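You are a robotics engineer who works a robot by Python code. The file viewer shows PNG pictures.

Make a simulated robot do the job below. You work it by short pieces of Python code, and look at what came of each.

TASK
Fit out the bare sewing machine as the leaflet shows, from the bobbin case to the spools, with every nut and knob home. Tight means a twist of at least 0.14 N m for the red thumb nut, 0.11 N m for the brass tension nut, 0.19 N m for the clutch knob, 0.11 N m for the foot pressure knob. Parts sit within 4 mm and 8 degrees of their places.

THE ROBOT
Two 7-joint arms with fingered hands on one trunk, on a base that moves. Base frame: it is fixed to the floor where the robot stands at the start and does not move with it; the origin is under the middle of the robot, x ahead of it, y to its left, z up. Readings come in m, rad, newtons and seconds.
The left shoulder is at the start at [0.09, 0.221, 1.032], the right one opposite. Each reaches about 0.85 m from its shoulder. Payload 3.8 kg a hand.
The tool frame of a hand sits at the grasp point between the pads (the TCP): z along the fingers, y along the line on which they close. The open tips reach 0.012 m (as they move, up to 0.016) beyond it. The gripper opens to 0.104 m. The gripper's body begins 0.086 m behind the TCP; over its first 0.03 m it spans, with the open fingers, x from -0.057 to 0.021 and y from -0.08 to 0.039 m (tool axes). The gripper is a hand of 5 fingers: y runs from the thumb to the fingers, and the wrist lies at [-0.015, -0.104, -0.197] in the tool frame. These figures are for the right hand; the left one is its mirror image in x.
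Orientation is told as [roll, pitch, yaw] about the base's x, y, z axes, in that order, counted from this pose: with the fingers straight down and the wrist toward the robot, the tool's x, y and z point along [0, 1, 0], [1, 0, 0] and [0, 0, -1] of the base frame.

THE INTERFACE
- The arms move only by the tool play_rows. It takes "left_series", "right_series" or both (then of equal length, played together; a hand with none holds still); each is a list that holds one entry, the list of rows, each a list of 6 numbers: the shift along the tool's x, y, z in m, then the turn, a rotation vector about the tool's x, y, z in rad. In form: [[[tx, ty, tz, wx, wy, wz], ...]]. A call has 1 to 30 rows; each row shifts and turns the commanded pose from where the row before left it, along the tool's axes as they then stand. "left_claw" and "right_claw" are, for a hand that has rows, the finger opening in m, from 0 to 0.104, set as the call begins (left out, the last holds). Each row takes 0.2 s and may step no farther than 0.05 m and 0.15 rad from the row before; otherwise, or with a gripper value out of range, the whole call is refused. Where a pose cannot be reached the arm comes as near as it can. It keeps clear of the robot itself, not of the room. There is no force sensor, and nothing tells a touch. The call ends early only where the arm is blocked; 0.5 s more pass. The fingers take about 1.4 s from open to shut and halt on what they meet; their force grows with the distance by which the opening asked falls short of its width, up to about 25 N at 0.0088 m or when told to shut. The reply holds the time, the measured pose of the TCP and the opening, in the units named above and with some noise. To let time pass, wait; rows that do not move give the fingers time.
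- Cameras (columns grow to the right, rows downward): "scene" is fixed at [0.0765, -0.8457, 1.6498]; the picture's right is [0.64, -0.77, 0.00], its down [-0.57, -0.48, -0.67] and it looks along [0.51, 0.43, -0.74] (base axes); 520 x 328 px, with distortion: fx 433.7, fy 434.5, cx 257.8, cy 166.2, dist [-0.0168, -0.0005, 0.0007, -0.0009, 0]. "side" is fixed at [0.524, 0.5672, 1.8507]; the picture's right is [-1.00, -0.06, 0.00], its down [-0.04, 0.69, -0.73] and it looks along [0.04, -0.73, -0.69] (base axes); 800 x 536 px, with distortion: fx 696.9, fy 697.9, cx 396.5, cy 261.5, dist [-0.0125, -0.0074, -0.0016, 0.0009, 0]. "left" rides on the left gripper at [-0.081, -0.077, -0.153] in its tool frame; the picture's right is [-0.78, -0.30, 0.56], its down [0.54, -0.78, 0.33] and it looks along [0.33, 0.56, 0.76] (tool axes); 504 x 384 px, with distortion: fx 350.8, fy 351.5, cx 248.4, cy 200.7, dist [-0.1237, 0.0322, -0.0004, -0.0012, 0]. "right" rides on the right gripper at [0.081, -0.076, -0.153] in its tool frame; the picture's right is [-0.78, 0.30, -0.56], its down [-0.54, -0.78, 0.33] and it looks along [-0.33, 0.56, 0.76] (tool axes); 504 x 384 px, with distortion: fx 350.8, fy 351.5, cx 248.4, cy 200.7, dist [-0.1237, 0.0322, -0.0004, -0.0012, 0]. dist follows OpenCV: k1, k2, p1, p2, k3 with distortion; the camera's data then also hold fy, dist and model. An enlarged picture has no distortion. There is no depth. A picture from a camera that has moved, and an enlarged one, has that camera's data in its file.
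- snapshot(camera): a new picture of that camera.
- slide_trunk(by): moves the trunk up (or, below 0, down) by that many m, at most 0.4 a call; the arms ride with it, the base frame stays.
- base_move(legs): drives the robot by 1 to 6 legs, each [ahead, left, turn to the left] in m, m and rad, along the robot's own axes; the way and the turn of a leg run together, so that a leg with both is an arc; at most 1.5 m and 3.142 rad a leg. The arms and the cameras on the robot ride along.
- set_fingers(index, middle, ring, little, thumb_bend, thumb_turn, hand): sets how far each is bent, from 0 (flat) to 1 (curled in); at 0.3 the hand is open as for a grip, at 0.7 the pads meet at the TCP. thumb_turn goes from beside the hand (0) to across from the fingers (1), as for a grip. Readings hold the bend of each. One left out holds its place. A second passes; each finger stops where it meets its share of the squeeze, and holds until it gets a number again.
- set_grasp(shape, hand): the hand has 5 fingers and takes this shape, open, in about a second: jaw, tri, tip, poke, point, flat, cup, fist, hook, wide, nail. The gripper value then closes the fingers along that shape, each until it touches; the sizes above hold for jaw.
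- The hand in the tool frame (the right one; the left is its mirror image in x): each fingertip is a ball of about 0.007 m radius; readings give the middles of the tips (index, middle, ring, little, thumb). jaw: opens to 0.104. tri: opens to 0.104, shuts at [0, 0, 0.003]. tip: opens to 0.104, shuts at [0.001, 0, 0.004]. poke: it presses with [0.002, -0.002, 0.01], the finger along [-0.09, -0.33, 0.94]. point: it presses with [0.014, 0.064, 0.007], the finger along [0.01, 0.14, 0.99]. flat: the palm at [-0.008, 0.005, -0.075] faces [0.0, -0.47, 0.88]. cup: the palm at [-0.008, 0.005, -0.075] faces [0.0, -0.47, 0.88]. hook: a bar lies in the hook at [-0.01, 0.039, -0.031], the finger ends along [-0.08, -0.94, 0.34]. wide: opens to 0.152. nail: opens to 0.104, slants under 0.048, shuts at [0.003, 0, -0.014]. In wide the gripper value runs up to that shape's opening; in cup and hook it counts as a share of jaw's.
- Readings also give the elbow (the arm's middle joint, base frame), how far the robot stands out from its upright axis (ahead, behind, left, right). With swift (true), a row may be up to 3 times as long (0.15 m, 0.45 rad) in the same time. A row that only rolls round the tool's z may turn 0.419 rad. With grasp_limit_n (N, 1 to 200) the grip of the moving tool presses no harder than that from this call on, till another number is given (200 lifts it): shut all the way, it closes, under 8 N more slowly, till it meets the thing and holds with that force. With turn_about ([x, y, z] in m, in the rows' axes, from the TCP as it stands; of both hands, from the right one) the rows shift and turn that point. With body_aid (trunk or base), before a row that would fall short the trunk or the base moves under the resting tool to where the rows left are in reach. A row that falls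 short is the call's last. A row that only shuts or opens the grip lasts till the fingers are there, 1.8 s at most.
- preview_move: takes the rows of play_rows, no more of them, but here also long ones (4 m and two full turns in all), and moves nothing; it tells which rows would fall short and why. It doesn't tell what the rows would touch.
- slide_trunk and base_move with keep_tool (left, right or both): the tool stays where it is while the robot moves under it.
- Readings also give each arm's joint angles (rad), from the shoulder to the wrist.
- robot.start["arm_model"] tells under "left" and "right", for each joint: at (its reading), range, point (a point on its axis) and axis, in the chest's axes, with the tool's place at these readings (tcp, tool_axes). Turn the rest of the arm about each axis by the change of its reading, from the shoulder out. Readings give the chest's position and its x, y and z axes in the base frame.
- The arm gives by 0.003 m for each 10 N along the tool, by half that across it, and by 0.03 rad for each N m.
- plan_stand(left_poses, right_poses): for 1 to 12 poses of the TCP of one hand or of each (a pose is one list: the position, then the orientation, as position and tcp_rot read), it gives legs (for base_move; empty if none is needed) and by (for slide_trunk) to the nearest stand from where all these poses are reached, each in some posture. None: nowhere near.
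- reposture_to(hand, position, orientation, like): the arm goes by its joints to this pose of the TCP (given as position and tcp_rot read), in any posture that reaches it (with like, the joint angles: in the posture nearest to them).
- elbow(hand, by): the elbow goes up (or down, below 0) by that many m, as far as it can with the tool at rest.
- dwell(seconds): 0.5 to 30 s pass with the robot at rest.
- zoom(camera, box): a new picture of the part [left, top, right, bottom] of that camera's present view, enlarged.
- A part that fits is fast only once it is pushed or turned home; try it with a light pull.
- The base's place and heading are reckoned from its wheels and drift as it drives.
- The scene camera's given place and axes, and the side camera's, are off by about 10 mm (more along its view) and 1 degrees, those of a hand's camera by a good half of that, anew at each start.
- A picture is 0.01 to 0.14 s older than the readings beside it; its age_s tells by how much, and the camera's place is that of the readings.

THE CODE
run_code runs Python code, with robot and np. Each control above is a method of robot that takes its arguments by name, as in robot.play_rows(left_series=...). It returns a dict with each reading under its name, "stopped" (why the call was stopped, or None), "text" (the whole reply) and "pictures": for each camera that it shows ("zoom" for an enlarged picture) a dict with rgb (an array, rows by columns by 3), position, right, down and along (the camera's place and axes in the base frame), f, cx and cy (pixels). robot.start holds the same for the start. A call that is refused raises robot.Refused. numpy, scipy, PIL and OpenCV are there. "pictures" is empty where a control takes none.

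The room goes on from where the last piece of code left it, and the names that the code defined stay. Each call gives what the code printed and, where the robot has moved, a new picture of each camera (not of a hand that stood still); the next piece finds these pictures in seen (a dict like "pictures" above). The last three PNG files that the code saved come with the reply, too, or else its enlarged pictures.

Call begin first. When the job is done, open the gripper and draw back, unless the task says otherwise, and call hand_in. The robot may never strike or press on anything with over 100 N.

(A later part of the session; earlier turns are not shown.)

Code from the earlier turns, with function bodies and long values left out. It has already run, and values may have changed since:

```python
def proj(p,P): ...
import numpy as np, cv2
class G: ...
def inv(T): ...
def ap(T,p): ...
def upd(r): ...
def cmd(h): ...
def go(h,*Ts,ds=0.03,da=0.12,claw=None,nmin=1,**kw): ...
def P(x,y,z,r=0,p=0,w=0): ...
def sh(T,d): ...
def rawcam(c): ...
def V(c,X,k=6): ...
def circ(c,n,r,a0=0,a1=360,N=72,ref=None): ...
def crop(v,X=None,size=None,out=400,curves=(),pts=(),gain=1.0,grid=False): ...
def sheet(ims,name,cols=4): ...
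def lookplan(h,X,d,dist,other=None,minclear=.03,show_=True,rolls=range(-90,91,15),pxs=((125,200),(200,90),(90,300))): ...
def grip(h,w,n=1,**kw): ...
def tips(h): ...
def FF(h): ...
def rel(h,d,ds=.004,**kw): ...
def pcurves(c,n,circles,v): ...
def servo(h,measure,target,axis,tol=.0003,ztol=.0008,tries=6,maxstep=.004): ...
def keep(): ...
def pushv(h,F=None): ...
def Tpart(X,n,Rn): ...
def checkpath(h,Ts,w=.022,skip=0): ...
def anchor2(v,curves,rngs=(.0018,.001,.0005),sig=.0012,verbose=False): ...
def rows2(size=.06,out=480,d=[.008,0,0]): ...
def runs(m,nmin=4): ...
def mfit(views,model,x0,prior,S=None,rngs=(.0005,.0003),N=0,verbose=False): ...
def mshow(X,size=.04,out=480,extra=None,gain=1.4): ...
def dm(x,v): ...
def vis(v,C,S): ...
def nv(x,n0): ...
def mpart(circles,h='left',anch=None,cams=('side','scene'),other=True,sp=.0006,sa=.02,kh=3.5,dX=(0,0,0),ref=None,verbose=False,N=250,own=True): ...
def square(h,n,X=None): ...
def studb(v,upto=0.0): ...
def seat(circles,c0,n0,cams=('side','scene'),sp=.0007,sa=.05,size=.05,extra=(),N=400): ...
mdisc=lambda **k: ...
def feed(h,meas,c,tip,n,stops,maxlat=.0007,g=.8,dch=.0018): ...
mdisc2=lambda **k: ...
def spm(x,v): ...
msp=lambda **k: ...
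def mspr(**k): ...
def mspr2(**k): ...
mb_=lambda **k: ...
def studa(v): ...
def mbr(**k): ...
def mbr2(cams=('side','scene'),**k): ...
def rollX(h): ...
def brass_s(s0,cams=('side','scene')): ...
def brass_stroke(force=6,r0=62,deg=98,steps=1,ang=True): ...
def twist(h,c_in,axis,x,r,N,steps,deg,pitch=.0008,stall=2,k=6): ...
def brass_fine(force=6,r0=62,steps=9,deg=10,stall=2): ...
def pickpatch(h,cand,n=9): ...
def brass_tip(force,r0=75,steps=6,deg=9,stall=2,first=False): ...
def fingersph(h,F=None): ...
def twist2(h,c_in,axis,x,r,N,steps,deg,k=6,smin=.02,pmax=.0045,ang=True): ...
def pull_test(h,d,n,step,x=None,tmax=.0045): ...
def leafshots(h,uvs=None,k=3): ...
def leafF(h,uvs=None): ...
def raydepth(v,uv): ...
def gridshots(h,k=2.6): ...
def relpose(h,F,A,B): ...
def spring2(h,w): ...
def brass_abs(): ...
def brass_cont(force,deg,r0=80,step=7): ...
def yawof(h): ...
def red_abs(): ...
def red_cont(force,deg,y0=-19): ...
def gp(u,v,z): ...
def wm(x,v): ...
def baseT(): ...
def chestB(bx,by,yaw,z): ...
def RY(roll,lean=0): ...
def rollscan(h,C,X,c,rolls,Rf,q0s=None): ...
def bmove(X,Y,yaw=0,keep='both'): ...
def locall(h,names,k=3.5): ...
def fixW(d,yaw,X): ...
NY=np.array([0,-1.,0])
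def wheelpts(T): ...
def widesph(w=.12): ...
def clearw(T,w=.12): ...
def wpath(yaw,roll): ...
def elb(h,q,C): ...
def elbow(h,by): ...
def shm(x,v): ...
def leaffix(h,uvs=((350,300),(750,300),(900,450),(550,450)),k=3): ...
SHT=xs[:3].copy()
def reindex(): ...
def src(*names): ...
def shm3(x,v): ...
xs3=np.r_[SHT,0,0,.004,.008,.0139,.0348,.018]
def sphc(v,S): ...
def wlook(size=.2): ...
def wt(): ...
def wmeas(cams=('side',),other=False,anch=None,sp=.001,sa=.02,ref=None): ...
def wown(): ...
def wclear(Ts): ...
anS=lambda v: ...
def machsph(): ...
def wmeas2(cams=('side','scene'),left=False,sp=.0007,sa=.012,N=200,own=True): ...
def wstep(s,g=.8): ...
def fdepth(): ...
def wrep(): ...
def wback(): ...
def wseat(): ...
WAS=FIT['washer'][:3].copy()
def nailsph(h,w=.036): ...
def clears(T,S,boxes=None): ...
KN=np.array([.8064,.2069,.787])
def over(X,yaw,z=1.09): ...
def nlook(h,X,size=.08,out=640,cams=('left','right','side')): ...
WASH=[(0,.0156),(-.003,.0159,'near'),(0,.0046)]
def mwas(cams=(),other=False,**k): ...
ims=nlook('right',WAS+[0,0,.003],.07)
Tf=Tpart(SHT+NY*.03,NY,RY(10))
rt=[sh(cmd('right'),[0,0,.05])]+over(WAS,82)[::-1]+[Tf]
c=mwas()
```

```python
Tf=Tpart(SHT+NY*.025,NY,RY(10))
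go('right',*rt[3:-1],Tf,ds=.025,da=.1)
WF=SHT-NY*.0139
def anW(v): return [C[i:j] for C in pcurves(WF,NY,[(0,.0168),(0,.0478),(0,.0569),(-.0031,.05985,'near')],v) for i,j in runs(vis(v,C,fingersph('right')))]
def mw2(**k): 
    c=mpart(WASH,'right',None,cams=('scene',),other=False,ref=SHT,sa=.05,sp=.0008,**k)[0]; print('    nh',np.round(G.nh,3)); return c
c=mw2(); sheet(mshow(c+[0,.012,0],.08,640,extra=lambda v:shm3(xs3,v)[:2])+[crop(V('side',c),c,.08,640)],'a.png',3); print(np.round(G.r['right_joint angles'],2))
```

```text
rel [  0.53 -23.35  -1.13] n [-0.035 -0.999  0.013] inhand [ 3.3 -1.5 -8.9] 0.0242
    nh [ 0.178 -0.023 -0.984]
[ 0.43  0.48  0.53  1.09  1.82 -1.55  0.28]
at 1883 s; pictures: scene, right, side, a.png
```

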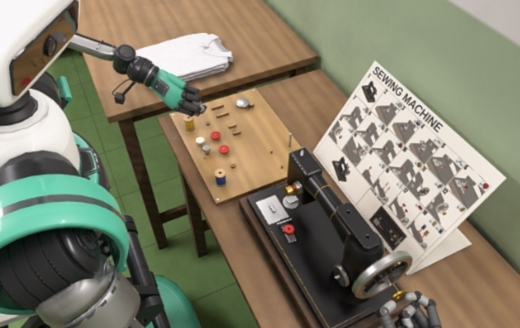

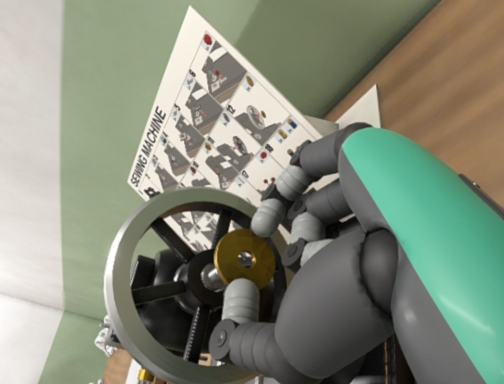

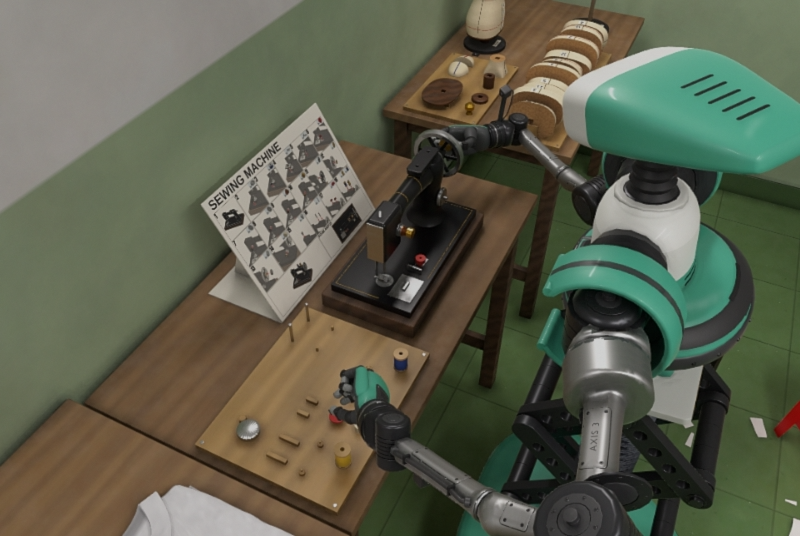

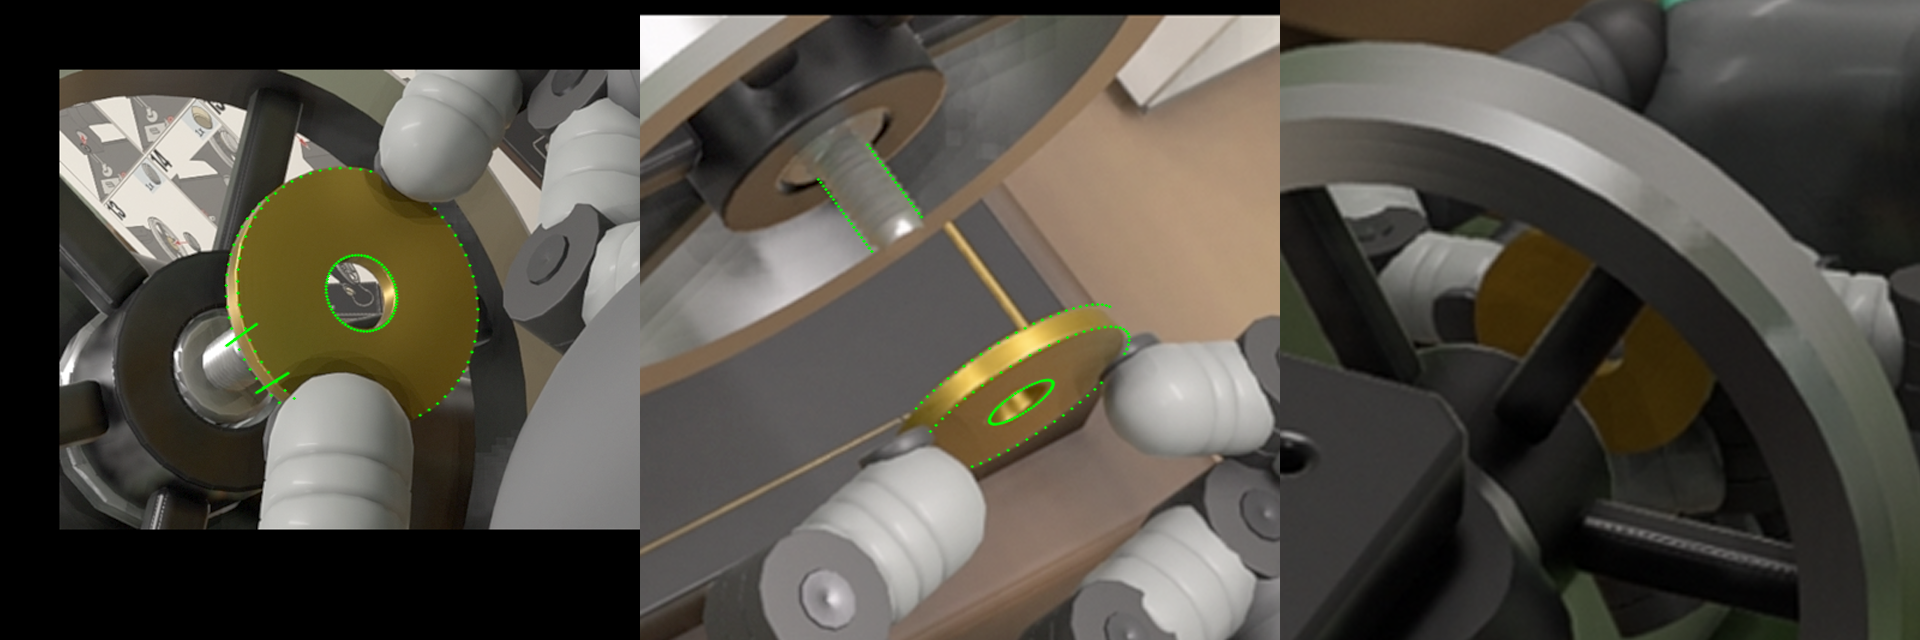

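```python
def anW(v):
    if v['cam'] in G.FC: return None
    F=v['F']; S=fingersph('right',F); cc=ap(F,G.ch); nn=F[:3,:3]@G.nh
    S=np.vstack([S,[[*p,.0035] for r in (.005,.009,.013) for p in circ(cc-nn*.0015,nn,r,N=16)]])
    out=[]
    for C in pcurves(WF,NY,[(0,.0168),(0,.0478),(0,.0569),(-.0031,.05985,'near')],v):
        q=proj(v,C); ok=vis(v,C,S)&(q[:,0]>8)&(q[:,0]<496)&(q[:,1]>8)&(q[:,1]<376)
        out+=[C[i:j] for i,j in runs(ok)]
    return out
def mw2(**k): 
    c=mpart(WASH,'right',anW,cams=('scene',),other=False,ref=SHT,sa=.03,sp=.0007,kh=2.2,N=150,**k)[0]; print('    nh',np.round(G.nh,3)); return c
c=mw2(verbose=True)
square('right',NY,SHT+NY*.0065); c=mw2(verbose=True)
c=servo('right',mw2,SHT+NY*.0055,NY,tol=.0004,tries=4)
sheet(mshow(c+[0,.006,0],.08,640,extra=lambda v:shm3(xs3,v)[:2]+(anW(v) or []))+[crop(V('side',c),c,.08,640)],'a.png',3)
```

```text
anch right [-0.41 -0.11 -0.89] 58 86
  fit [ 0.7547 -0.5525  0.9494  0.0002  0.0001] [(113, 137, 0.06), (90, 145, 0.1)]
  rel [  0.37 -23.21  -2.07] n [-0.024 -1.     0.019] inhand [ 3.3 -1.2 -8.6] 0.0242
    nh [ 0.186 -0.014 -0.982]
  anch right [ 0.05 -0.17 -0.53] 59 78
  fit [ 0.7551 -0.5365  0.9521  0.0001 -0.0001] [(88, 143, 0.09), (93, 140, 0.09)]
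  rel [ 0.77 -7.27  0.6 ] n [ 0.003 -1.    -0.002] inhand [ 2.8 -0.9 -7.9] 0.0242
    nh [ 0.184 -0.01  -0.983]
  rel [ 0.75 -7.27  0.59] n [ 0.001 -1.    -0.002] inhand [ 2.7 -0.9 -7.9] 0.0242
    nh [ 0.184 -0.012 -0.983]
  servo 0 [ 0.75 -1.77  0.59]
  rel [ 0.11 -5.71  0.86] n [ 0.001 -1.    -0.002] inhand [ 2.9 -0.9 -8.1] 0.0242
    nh [ 0.184 -0.012 -0.983]
  servo 1 [ 0.11 -0.21  0.86]
  rel [ 0.09 -5.78  0.51] n [-0.004 -1.    -0.003] inhand [ 3.  -1.2 -8.2] 0.0242
    nh [ 0.182 -0.017 -0.983]
  servo 2 [ 0.09 -0.28  0.51]
  rel [ 0.32 -5.78  0.43] n [ 0.001 -1.    -0.003] inhand [ 3.  -1.  -8.2] 0.0242
    nh [ 0.182 -0.013 -0.983]
  servo 3 [ 0.32 -0.28  0.43]
  rel [-0.17 -6.72 -0.98] n [ 0.003 -1.    -0.004] inhand [ 3.  -1.  -8.3] 0.0242
    nh [ 0.183 -0.009 -0.983]
  servo 4 [-0.17 -1.22 -0.98]
at 1887 s; pictures: scene, right, side, a.png
```

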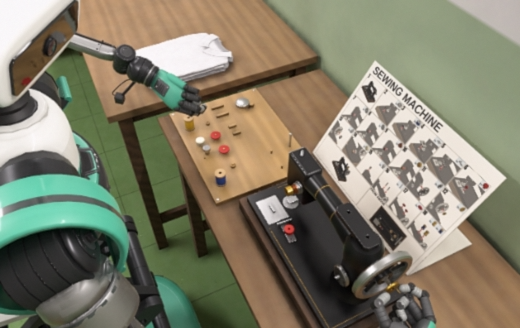

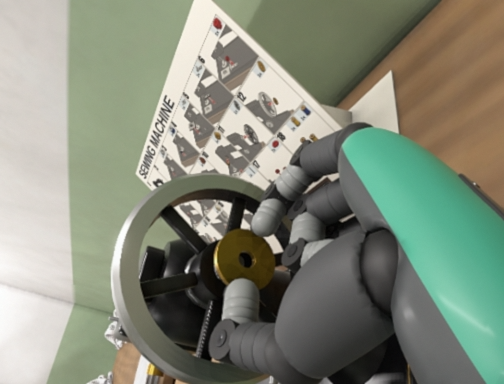

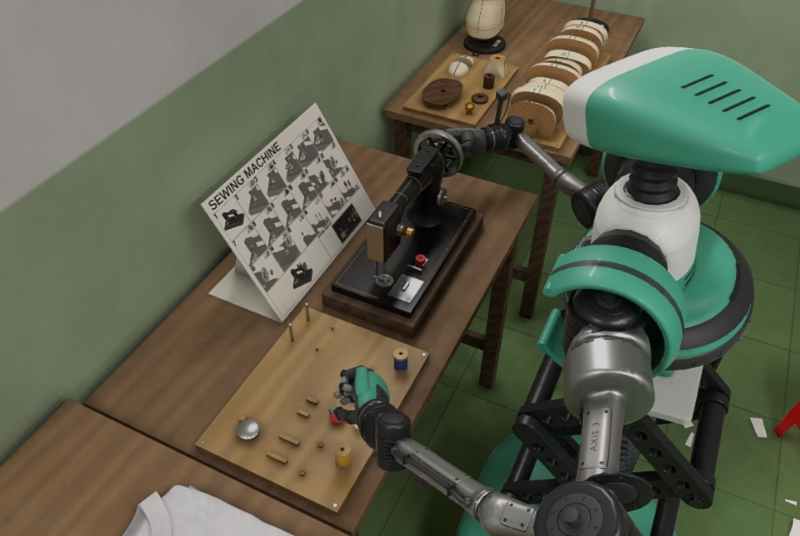

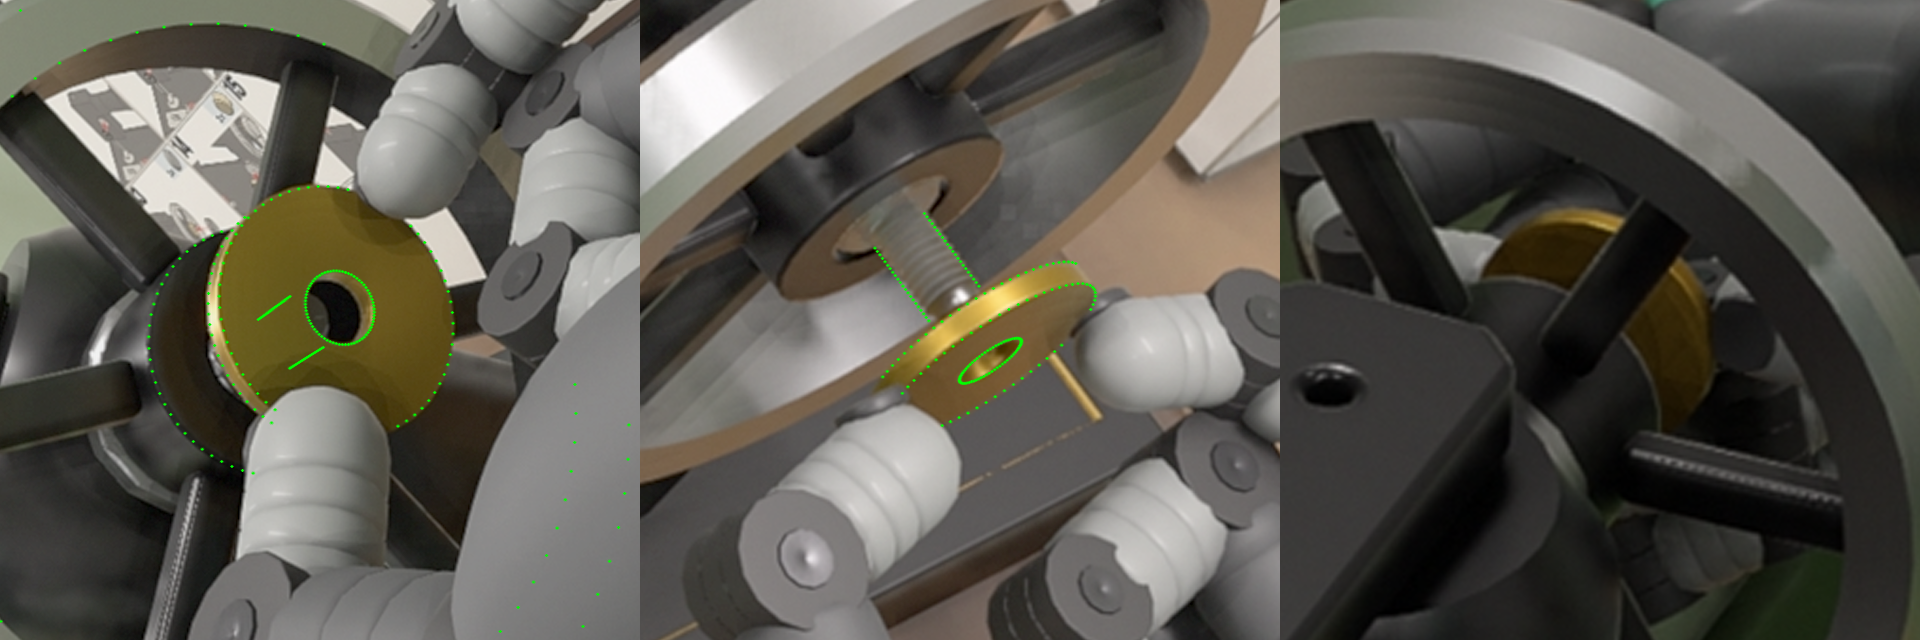

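```python
rel('right',[0.0001,.0015,.0006],ds=.002,nmin=2); c=mw2()
c,ok=feed('right',mw2,c,SHT,NY,[.0025,.0005,-.002,-.005,-.008],maxlat=.0007); print(ok)
sheet(mshow(c,.08,640,extra=lambda v:shm3(xs3,v)[:2]),'a.png',3)
```

```text
rel [-0.57 -5.44 -0.12] n [-0.    -1.    -0.001] inhand [ 2.9 -1.  -8.2] 0.0242
    nh [ 0.184 -0.013 -0.983]
  rel [ 0.   -1.82  0.14] n [ 0.009 -1.    -0.002] inhand [ 2.7 -1.  -8.3] 0.0243
    nh [ 0.184 -0.004 -0.983]
  rel [ 0.34 -0.95 -0.04] n [ 0.028 -0.998 -0.05 ] inhand [ 3.1 -0.9 -8.6] 0.0244
    nh [ 0.142  0.023 -0.99 ]
  rel [ 0.34  1.28 -0.72] n [ 0.077 -0.993 -0.091] inhand [ 3.4 -0.8 -9.4] 0.0238
    nh [ 0.11   0.078 -0.991]
  rel [-0.6   1.54  0.48] n [-0.005 -0.974 -0.227] inhand [ 4.3 -1.1 -9.7] 0.0237
    nh [-0.041  0.022 -0.999]
  rel [0.55 3.04 0.35] n [ 0.034 -0.961 -0.275] inhand [ 4.  -0.7 -7.9] 0.0241
    nh [-0.081  0.069 -0.994]
  rel [-0.46  4.75  0.53] n [ 0.035 -0.96  -0.279] inhand [ 3.8 -0.4 -7.6] 0.0241
    nh [-0.085  0.072 -0.994]
  rel [0.04 5.57 0.28] n [ 0.032 -0.96  -0.279] inhand [ 3.9 -0.5 -7.7] 0.0241
    nh [-0.085  0.067 -0.994]
  rel [-0.15  5.84  0.5 ] n [ 0.03  -0.959 -0.281] inhand [ 4.1 -0.7 -8.4] 0.0241
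    nh [-0.089  0.066 -0.994]
held up
False
at 1892 s; pictures: scene, right, side, a.png
```

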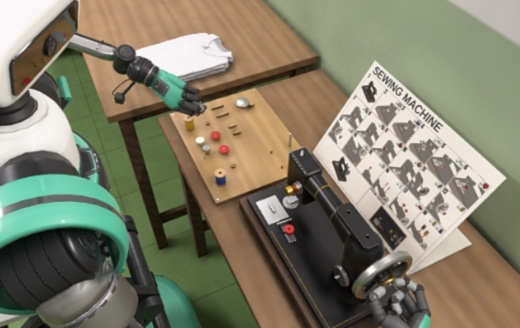

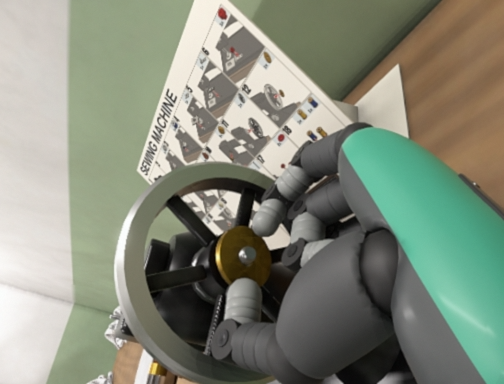

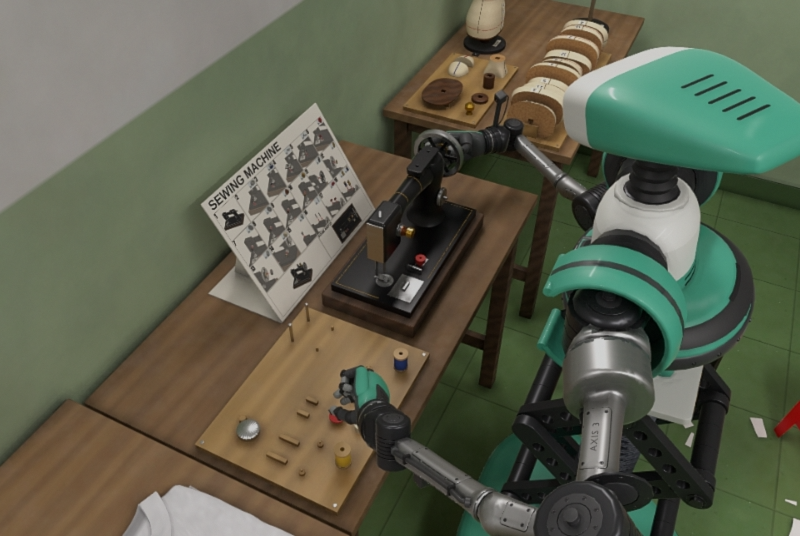

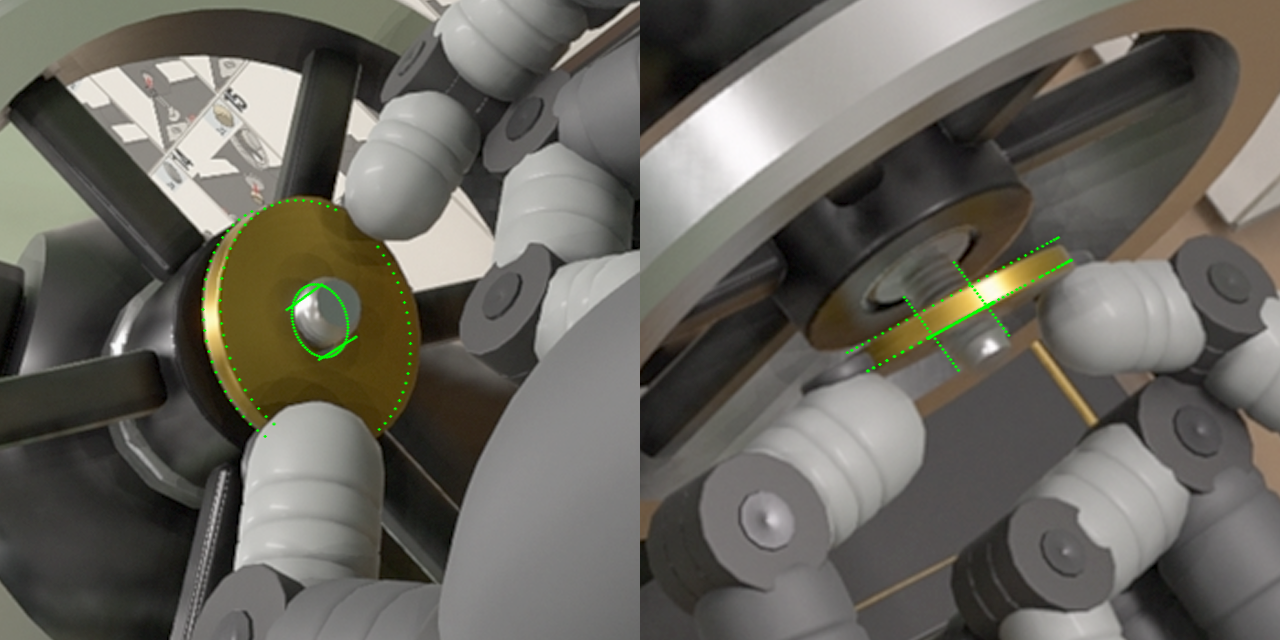

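```python
print(np.round(pushv('right')*1000,1))
def mw3(**k): 
    c=mpart(WASH,'right',anW,cams=('scene',),other=False,ref=SHT,sa=.07,sp=.0008,kh=2.2,N=400,**k)[0]; print('    nh',np.round(G.nh,3),'push',np.round(pushv('right')*1000,1)); return c
rel('right',[0,0,.0007],ds=.002,nmin=2); c=mw3()
rel('right',[0,.0012,0],ds=.002,nmin=2); c=mw3()
sheet(mshow(c,.08,640,extra=lambda v:shm3(xs3,v)[:2]),'a.png',3)
```

```text
[0.7 0.5 0.2]
  rel [0.25 7.3  0.54] n [ 0.034 -0.959 -0.28 ] inhand [ 4.  -0.7 -8.2] 0.0241
    nh [-0.088  0.069 -0.994] push [ 0.  -0.8 -0.3]
  rel [-0.06  8.5   0.42] n [ 0.04  -0.959 -0.279] inhand [ 3.9 -0.7 -7.9] 0.0241
    nh [-0.085  0.076 -0.994] push [ 0.3 -0.3  0.1]
at 1894 s; pictures: scene, side, a.png
```

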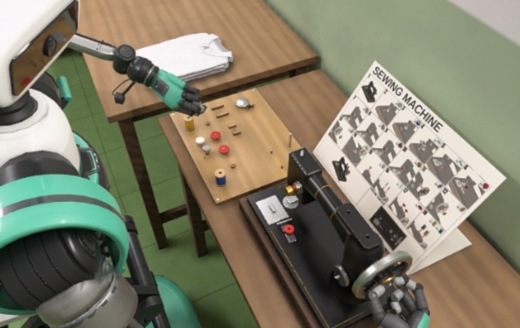

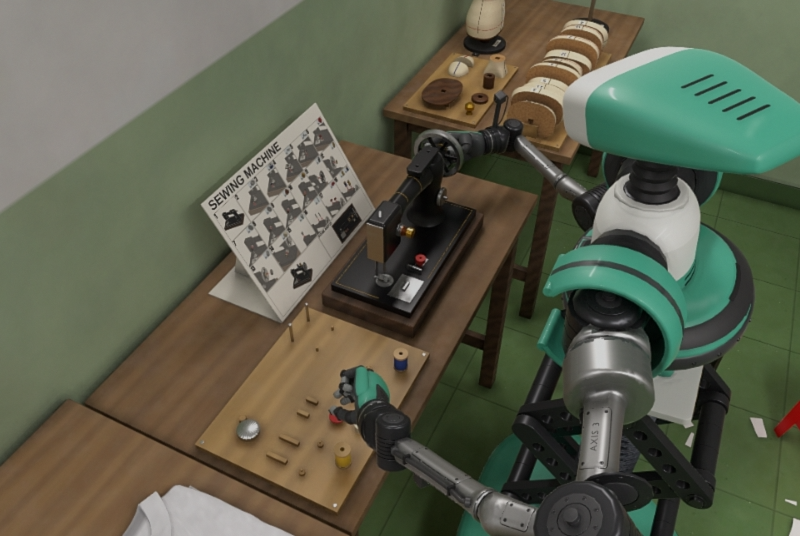

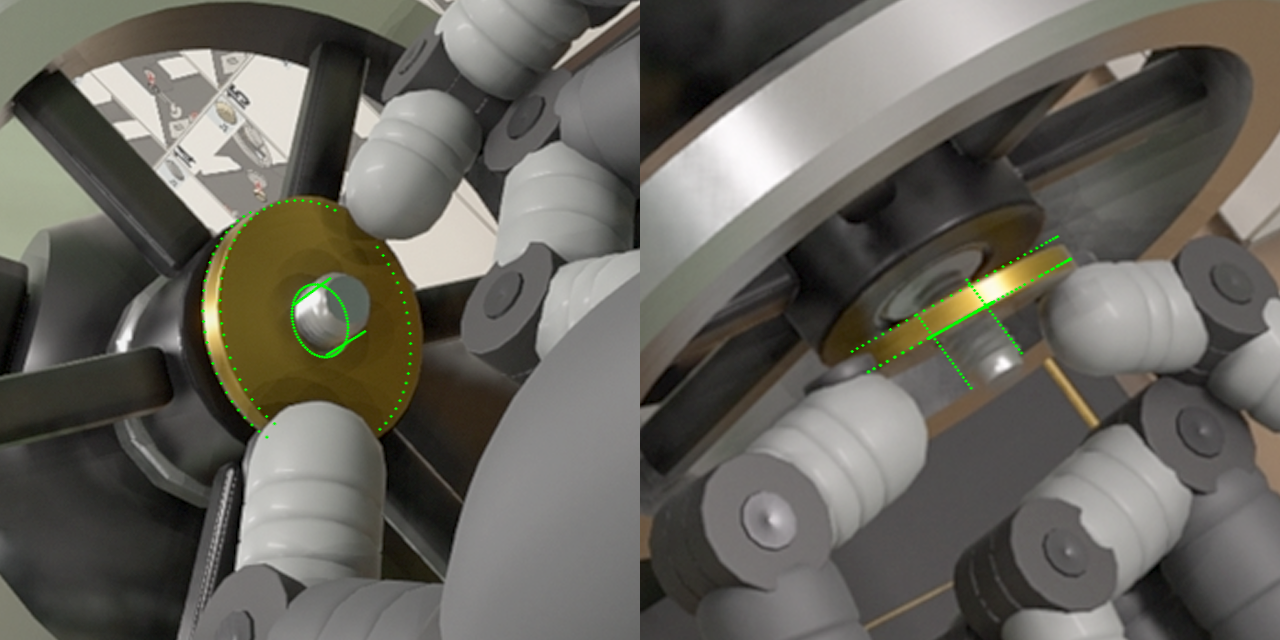

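```python
vsn=V('scene',c); d=vsn['position']-c; print(d/np.linalg.norm(d))
vr=V('right',c,5); sheet([crop(vr,c,.05,640,gain=1.5),crop(vsn,c,.05,640,gain=1.3),crop(V('side',c),c,.06,640,gain=1.6)],'a.png',3)
F=vr['F']; S=fingersph('right',F)
for n0 in ([0,-1,0],[0,-1,-.15],[0,-1,-.3]):
    n0=np.array(n0)/np.linalg.norm(n0); x=mfit([vr],lambda x,v:pcurves(x[:3],nv(x,n0),WASH[:2],v),np.r_[c,0,0],[.0007]*3+[.001]*2,S,N=400,verbose=True); print(np.round((x[:3]-SHT)*1000,1),np.round(nv(x,n0),3))
```

```text
[-0.4412 -0.2679  0.8565]
  fit [ 0.7535 -0.5238  0.9528 -0.0001 -0.0044] [(59, 75, 0.05)]
[-0.8  5.4  1.3] [-0.003 -0.976 -0.217]
  fit [ 0.7536 -0.5237  0.9527  0.0002 -0.0015] [(65, 79, 0.05)]
[-0.7  5.5  1.3] [ 0.011 -0.976 -0.22 ]
  fit [ 0.7538 -0.5233  0.9526  0.0002  0.0015] [(63, 75, 0.04)]
[-0.5  6.   1.1] [ 0.008 -0.977 -0.214]
at 1894 s; pictures: a.png
```

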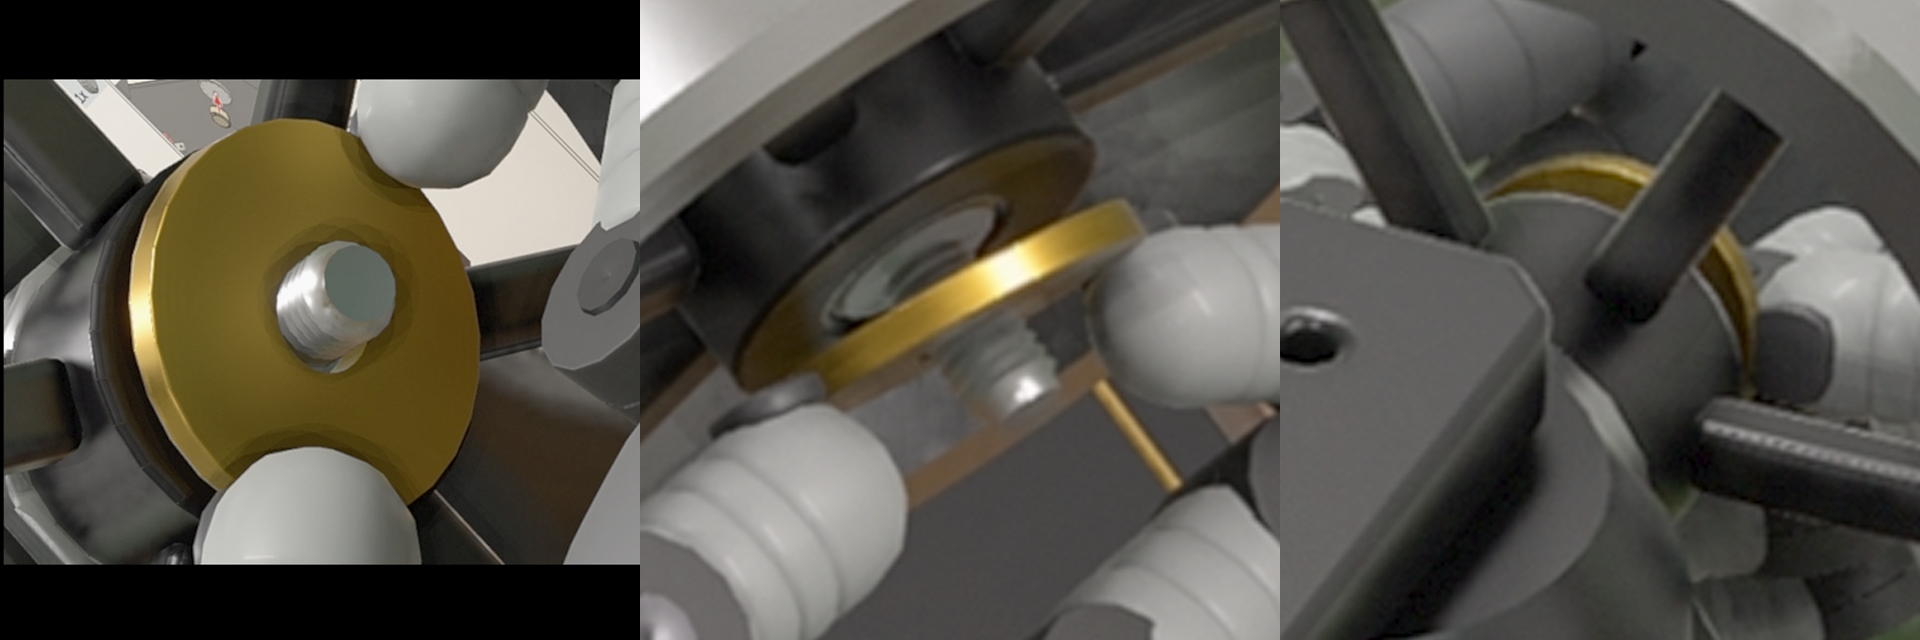

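```python
G.nh=F[:3,:3].T@nv(x,n0); G.ch=ap(inv(F),SHT+[-.0002,.0077,.0002]); ims=[]
for k in range(3):
    rel('right',[.0001,.0011,0],ds=.002,nmin=2); c=mw3(); ims.append(crop(V('scene',c),c,.05,480,gain=1.3))
sheet(ims+[crop(V('right',c,5),c,.05,480,gain=1.5)],'a.png',4)
```

```text
rel [-0.05  8.68  0.33] n [ 0.04  -0.959 -0.28 ] inhand [ 3.9 -0.6 -7.8] 0.0241
    nh [-0.085  0.076 -0.993] push [0.6 0.7 0.1]
  rel [ 0.06 10.54  0.24] n [ 0.067 -0.96  -0.27 ] inhand [ 3.7 -0.8 -6.5] 0.0241
    nh [-0.072  0.101 -0.992] push [-0.   1.   0.5]
  rel [-0.9  14.12  0.48] n [ 0.124 -0.961 -0.248] inhand [ 3.5 -1.7 -4.2] 0.0241
    nh [-0.04   0.154 -0.987] push [0.5 0.4 0.5]
at 1895 s; pictures: scene, side, a.png
```

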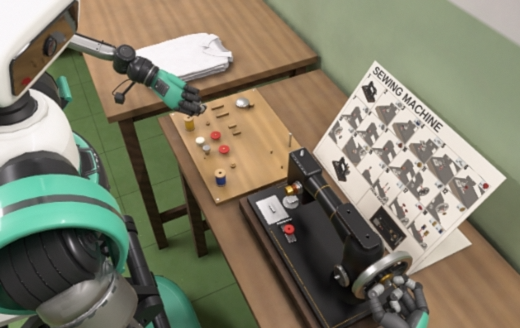

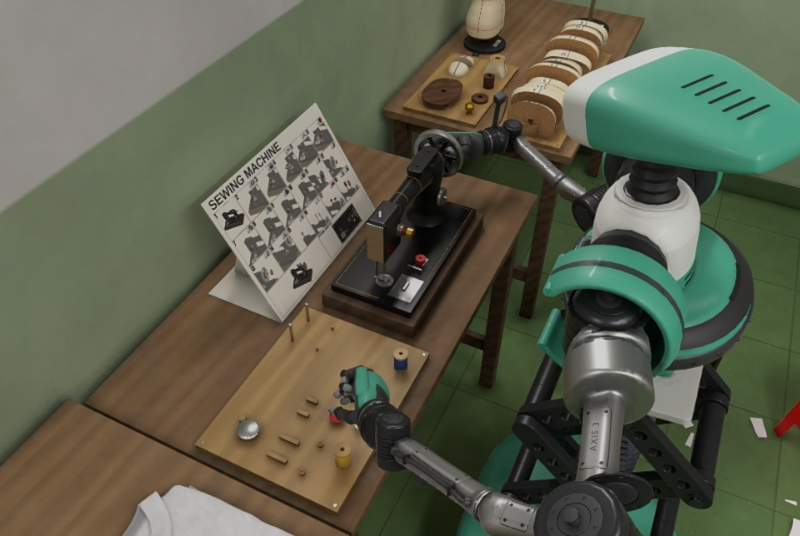

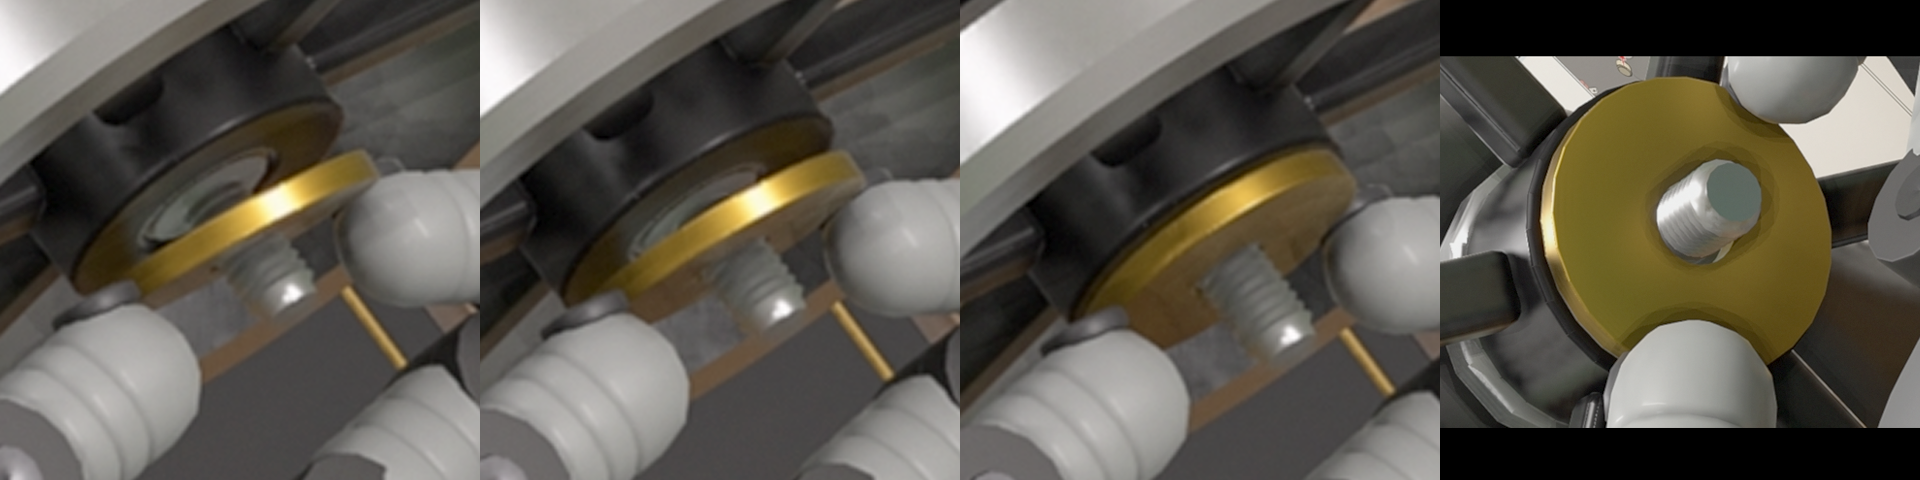

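```python
rel('right',[0,.0007,0],ds=.002,nmin=2); print(np.round(pushv('right')*1000,1))
grip('right',.040,n=3); rel('right',[0,-.035,0],ds=.007)
WO=WF+NY*.003
def wasseat():
    vs=[anchor2(V('right',WO,2.4),pcurves(WF,NY,[(0,.0478,'far'),(0,.0569,'near')],rawcam('right'))),V('scene',WO)]
    x=mfit(vs,lambda x,v:pcurves(x[:3],nv(x,NY),WASH[:2],v),np.r_[WO,0,0],[.0007]*3+[.001]*2,fingersph('right'),N=400,verbose=True); print('washer',np.round((x[:3]-SHT)*1000,1),np.round(nv(x,NY),3)); return x
x=wasseat(); sheet(mshow(WO,.06,640)+[crop(V('scene',WO),WO,.06,640)],'a.png',3)
```

```text
[ 0.   0.8 -0.1]
  fit [ 0.7544 -0.5186  0.9515 -0.0002  0.0001] [(51, 89, 0.12), (72, 103, 0.07)]
washer [ 0.  10.7  0. ] [-0.011 -1.     0.004]
at 1900 s; pictures: scene, right, side, a.png
```

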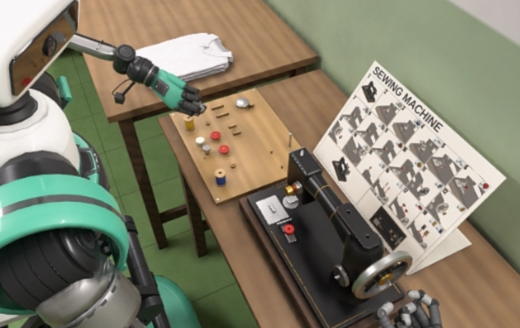

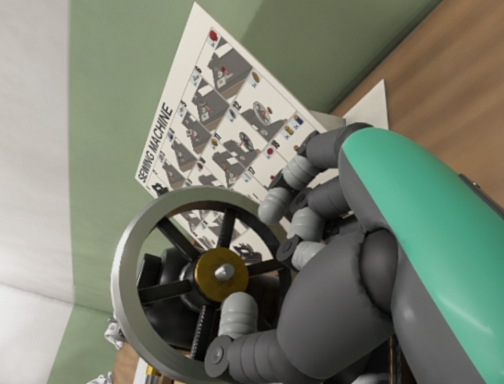

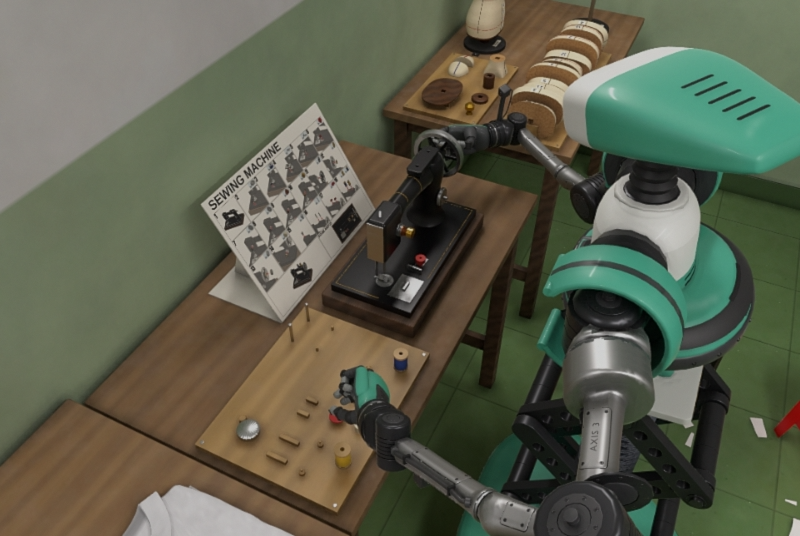

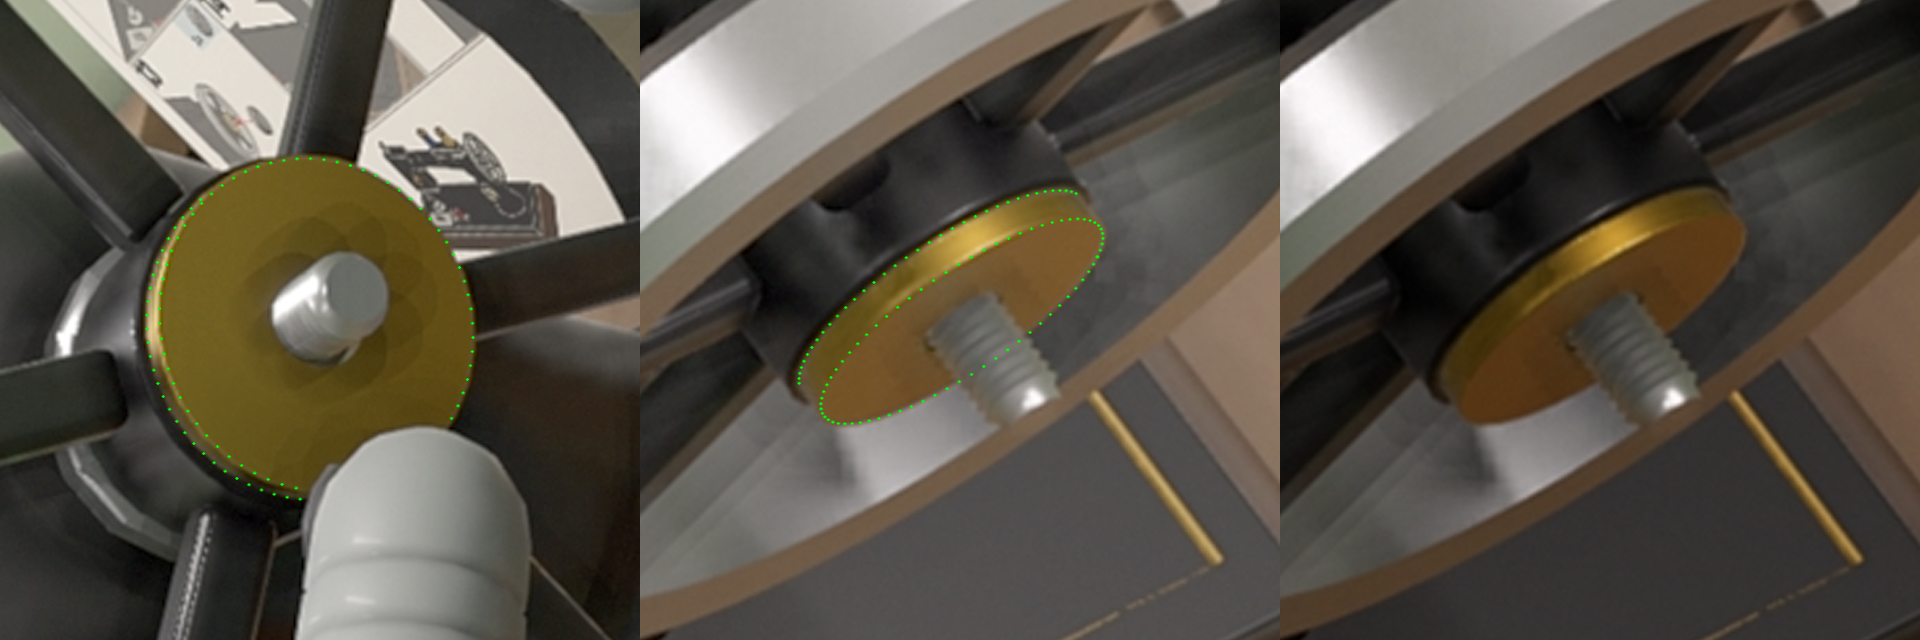

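```python
keep()
G.box+=[([.738,-.53,.935],[.771,-.515,.968])]
rt=[sh(cmd('left'),[0,0,.05]),P(.70,.20,.93,0,0,-30)]; assert checkpath('left',rt,w=.012); go('left',*rt)
T=lookplan('left',KN,[.55,.1,-.8],.22,minclear=.03); assert checkpath('left',[T],w=.012); go('left',T)
vk=[V('left',KN,4),V('side',KN),V('scene',KN)]
sheet([crop(v,KN,.08,640,gain=1.2) for v in vk],'a.png',3)
```

```text
marg 0.19 clear (0.1057, [0, -13, 4]) arm 0.191 hh 0.616 [ 0.86  1.63 -0.89  1.98  1.69 -0.79 -0.22]
look [0.06  0.681 0.174 0.939] (30, (90, 300)) left p=[0.8443 0.2249 0.8696] rpy=[ 16.9 -15.6 -33.2] 
marg 0.59 clear (0.0651, [0, -13, 4]) arm 0.174 hh 0.681 [ 0.9   1.26 -1.    1.57  1.38 -0.42 -0.39]
at 1905 s; pictures: scene, left, side, a.png
```

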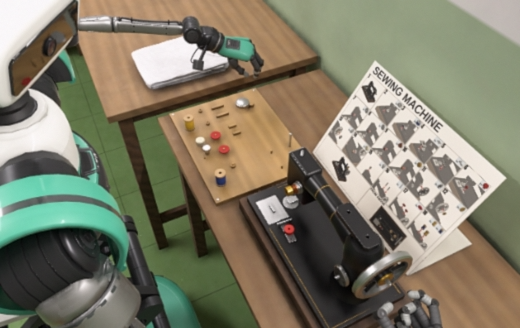

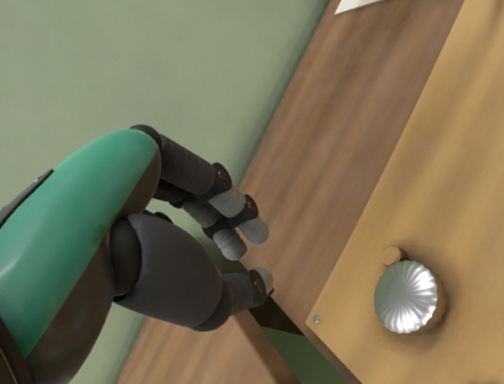

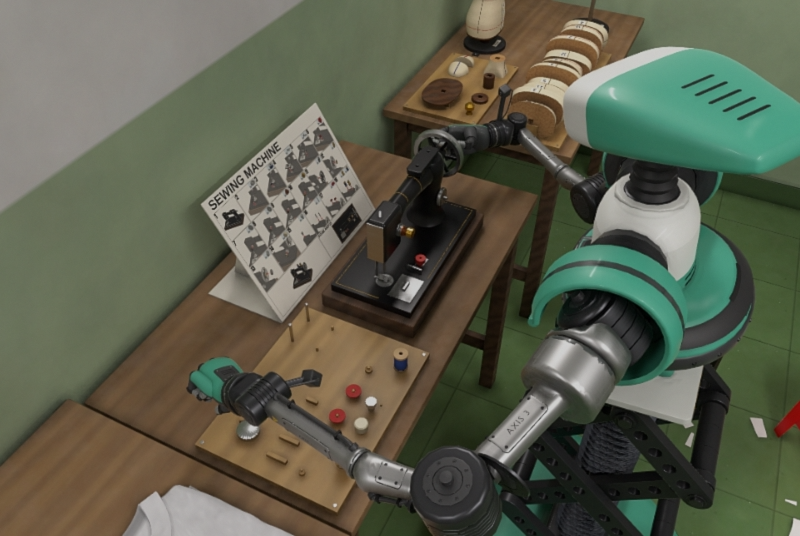

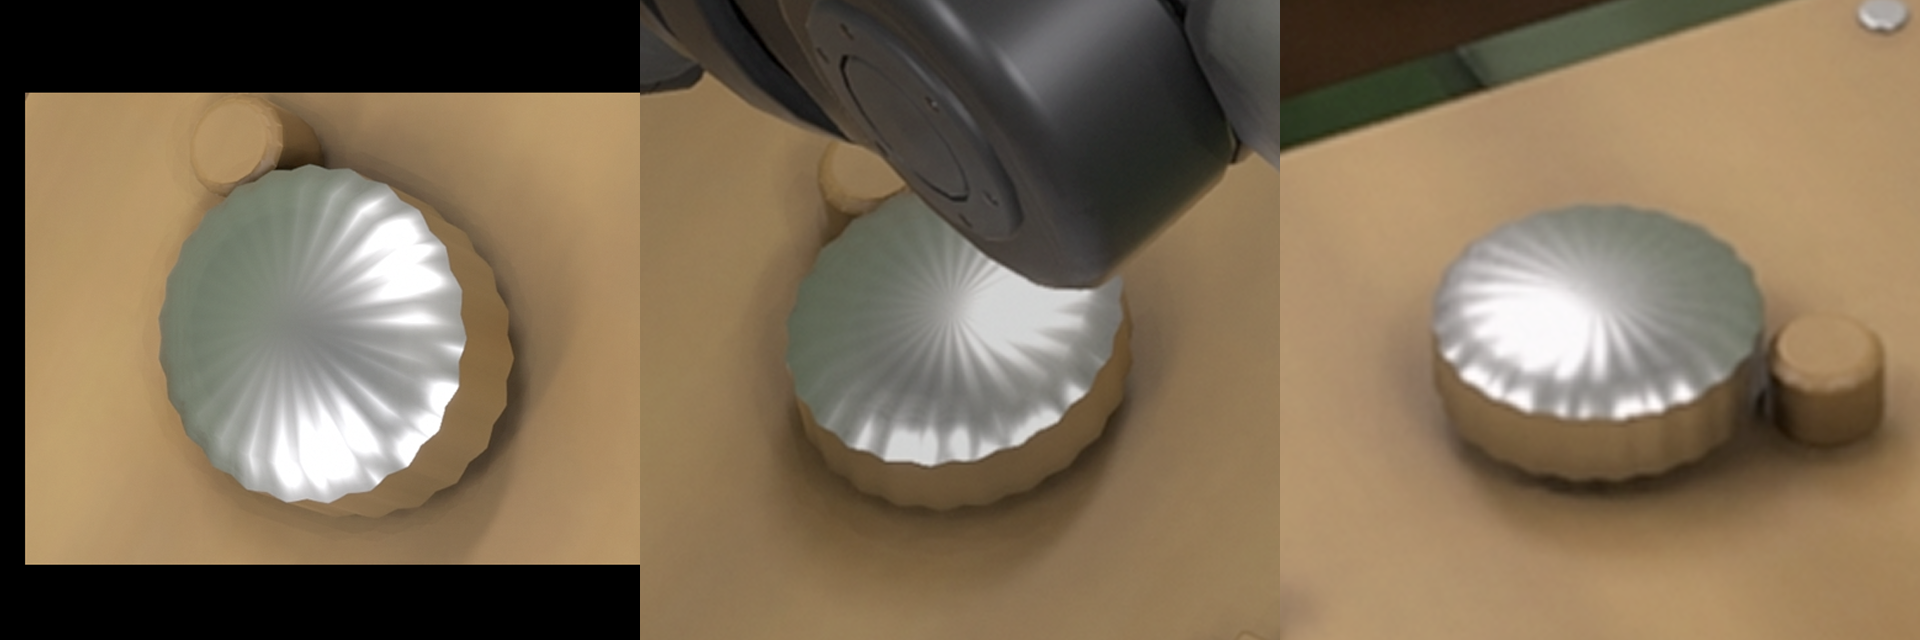

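```python
T=lookplan('left',KN,[.9,.25,-.33],.27,minclear=.03)
if T is None: T=lookplan('left',KN,[.8,.1,-.45],.27,minclear=.03)
assert checkpath('left',[T],w=.012); go('left',T)
vk2=[V('left',KN,4),V('side',KN)]
L=cv2.cvtColor(cv2.imread('leaflet.png'),cv2.COLOR_BGR2RGB); print(L.shape); s=L.shape[1]/2100
cut=lambda a,b,c_,d: cv2.resize(L[int(b*s):int(d*s),int(a*s):int(c_*s)],(640,640),interpolation=cv2.INTER_CUBIC)
sheet([crop(v,KN,.08,640,gain=1.2) for v in vk2]+[cut(1720,1255,1840,1375),cut(630,1230,730,1330),cut(130,930,290,1090),cut(280,810,380,910)],'a.png',3)
```

```text
look [0.065 0.659 0.104 0.412] (30, (90, 300)) left p=[0.746  0.1924 0.8951] rpy=[ 51.3 -33.6 -46.8] 
marg 0.41 clear (0.0663, [-83, -80, -162]) arm 0.104 hh 0.659 [-0.45  0.9   0.16  2.1  -0.84 -0.18  0.98]
(1500, 2100, 3)
at 1908 s; pictures: scene, left, side, a.png
```

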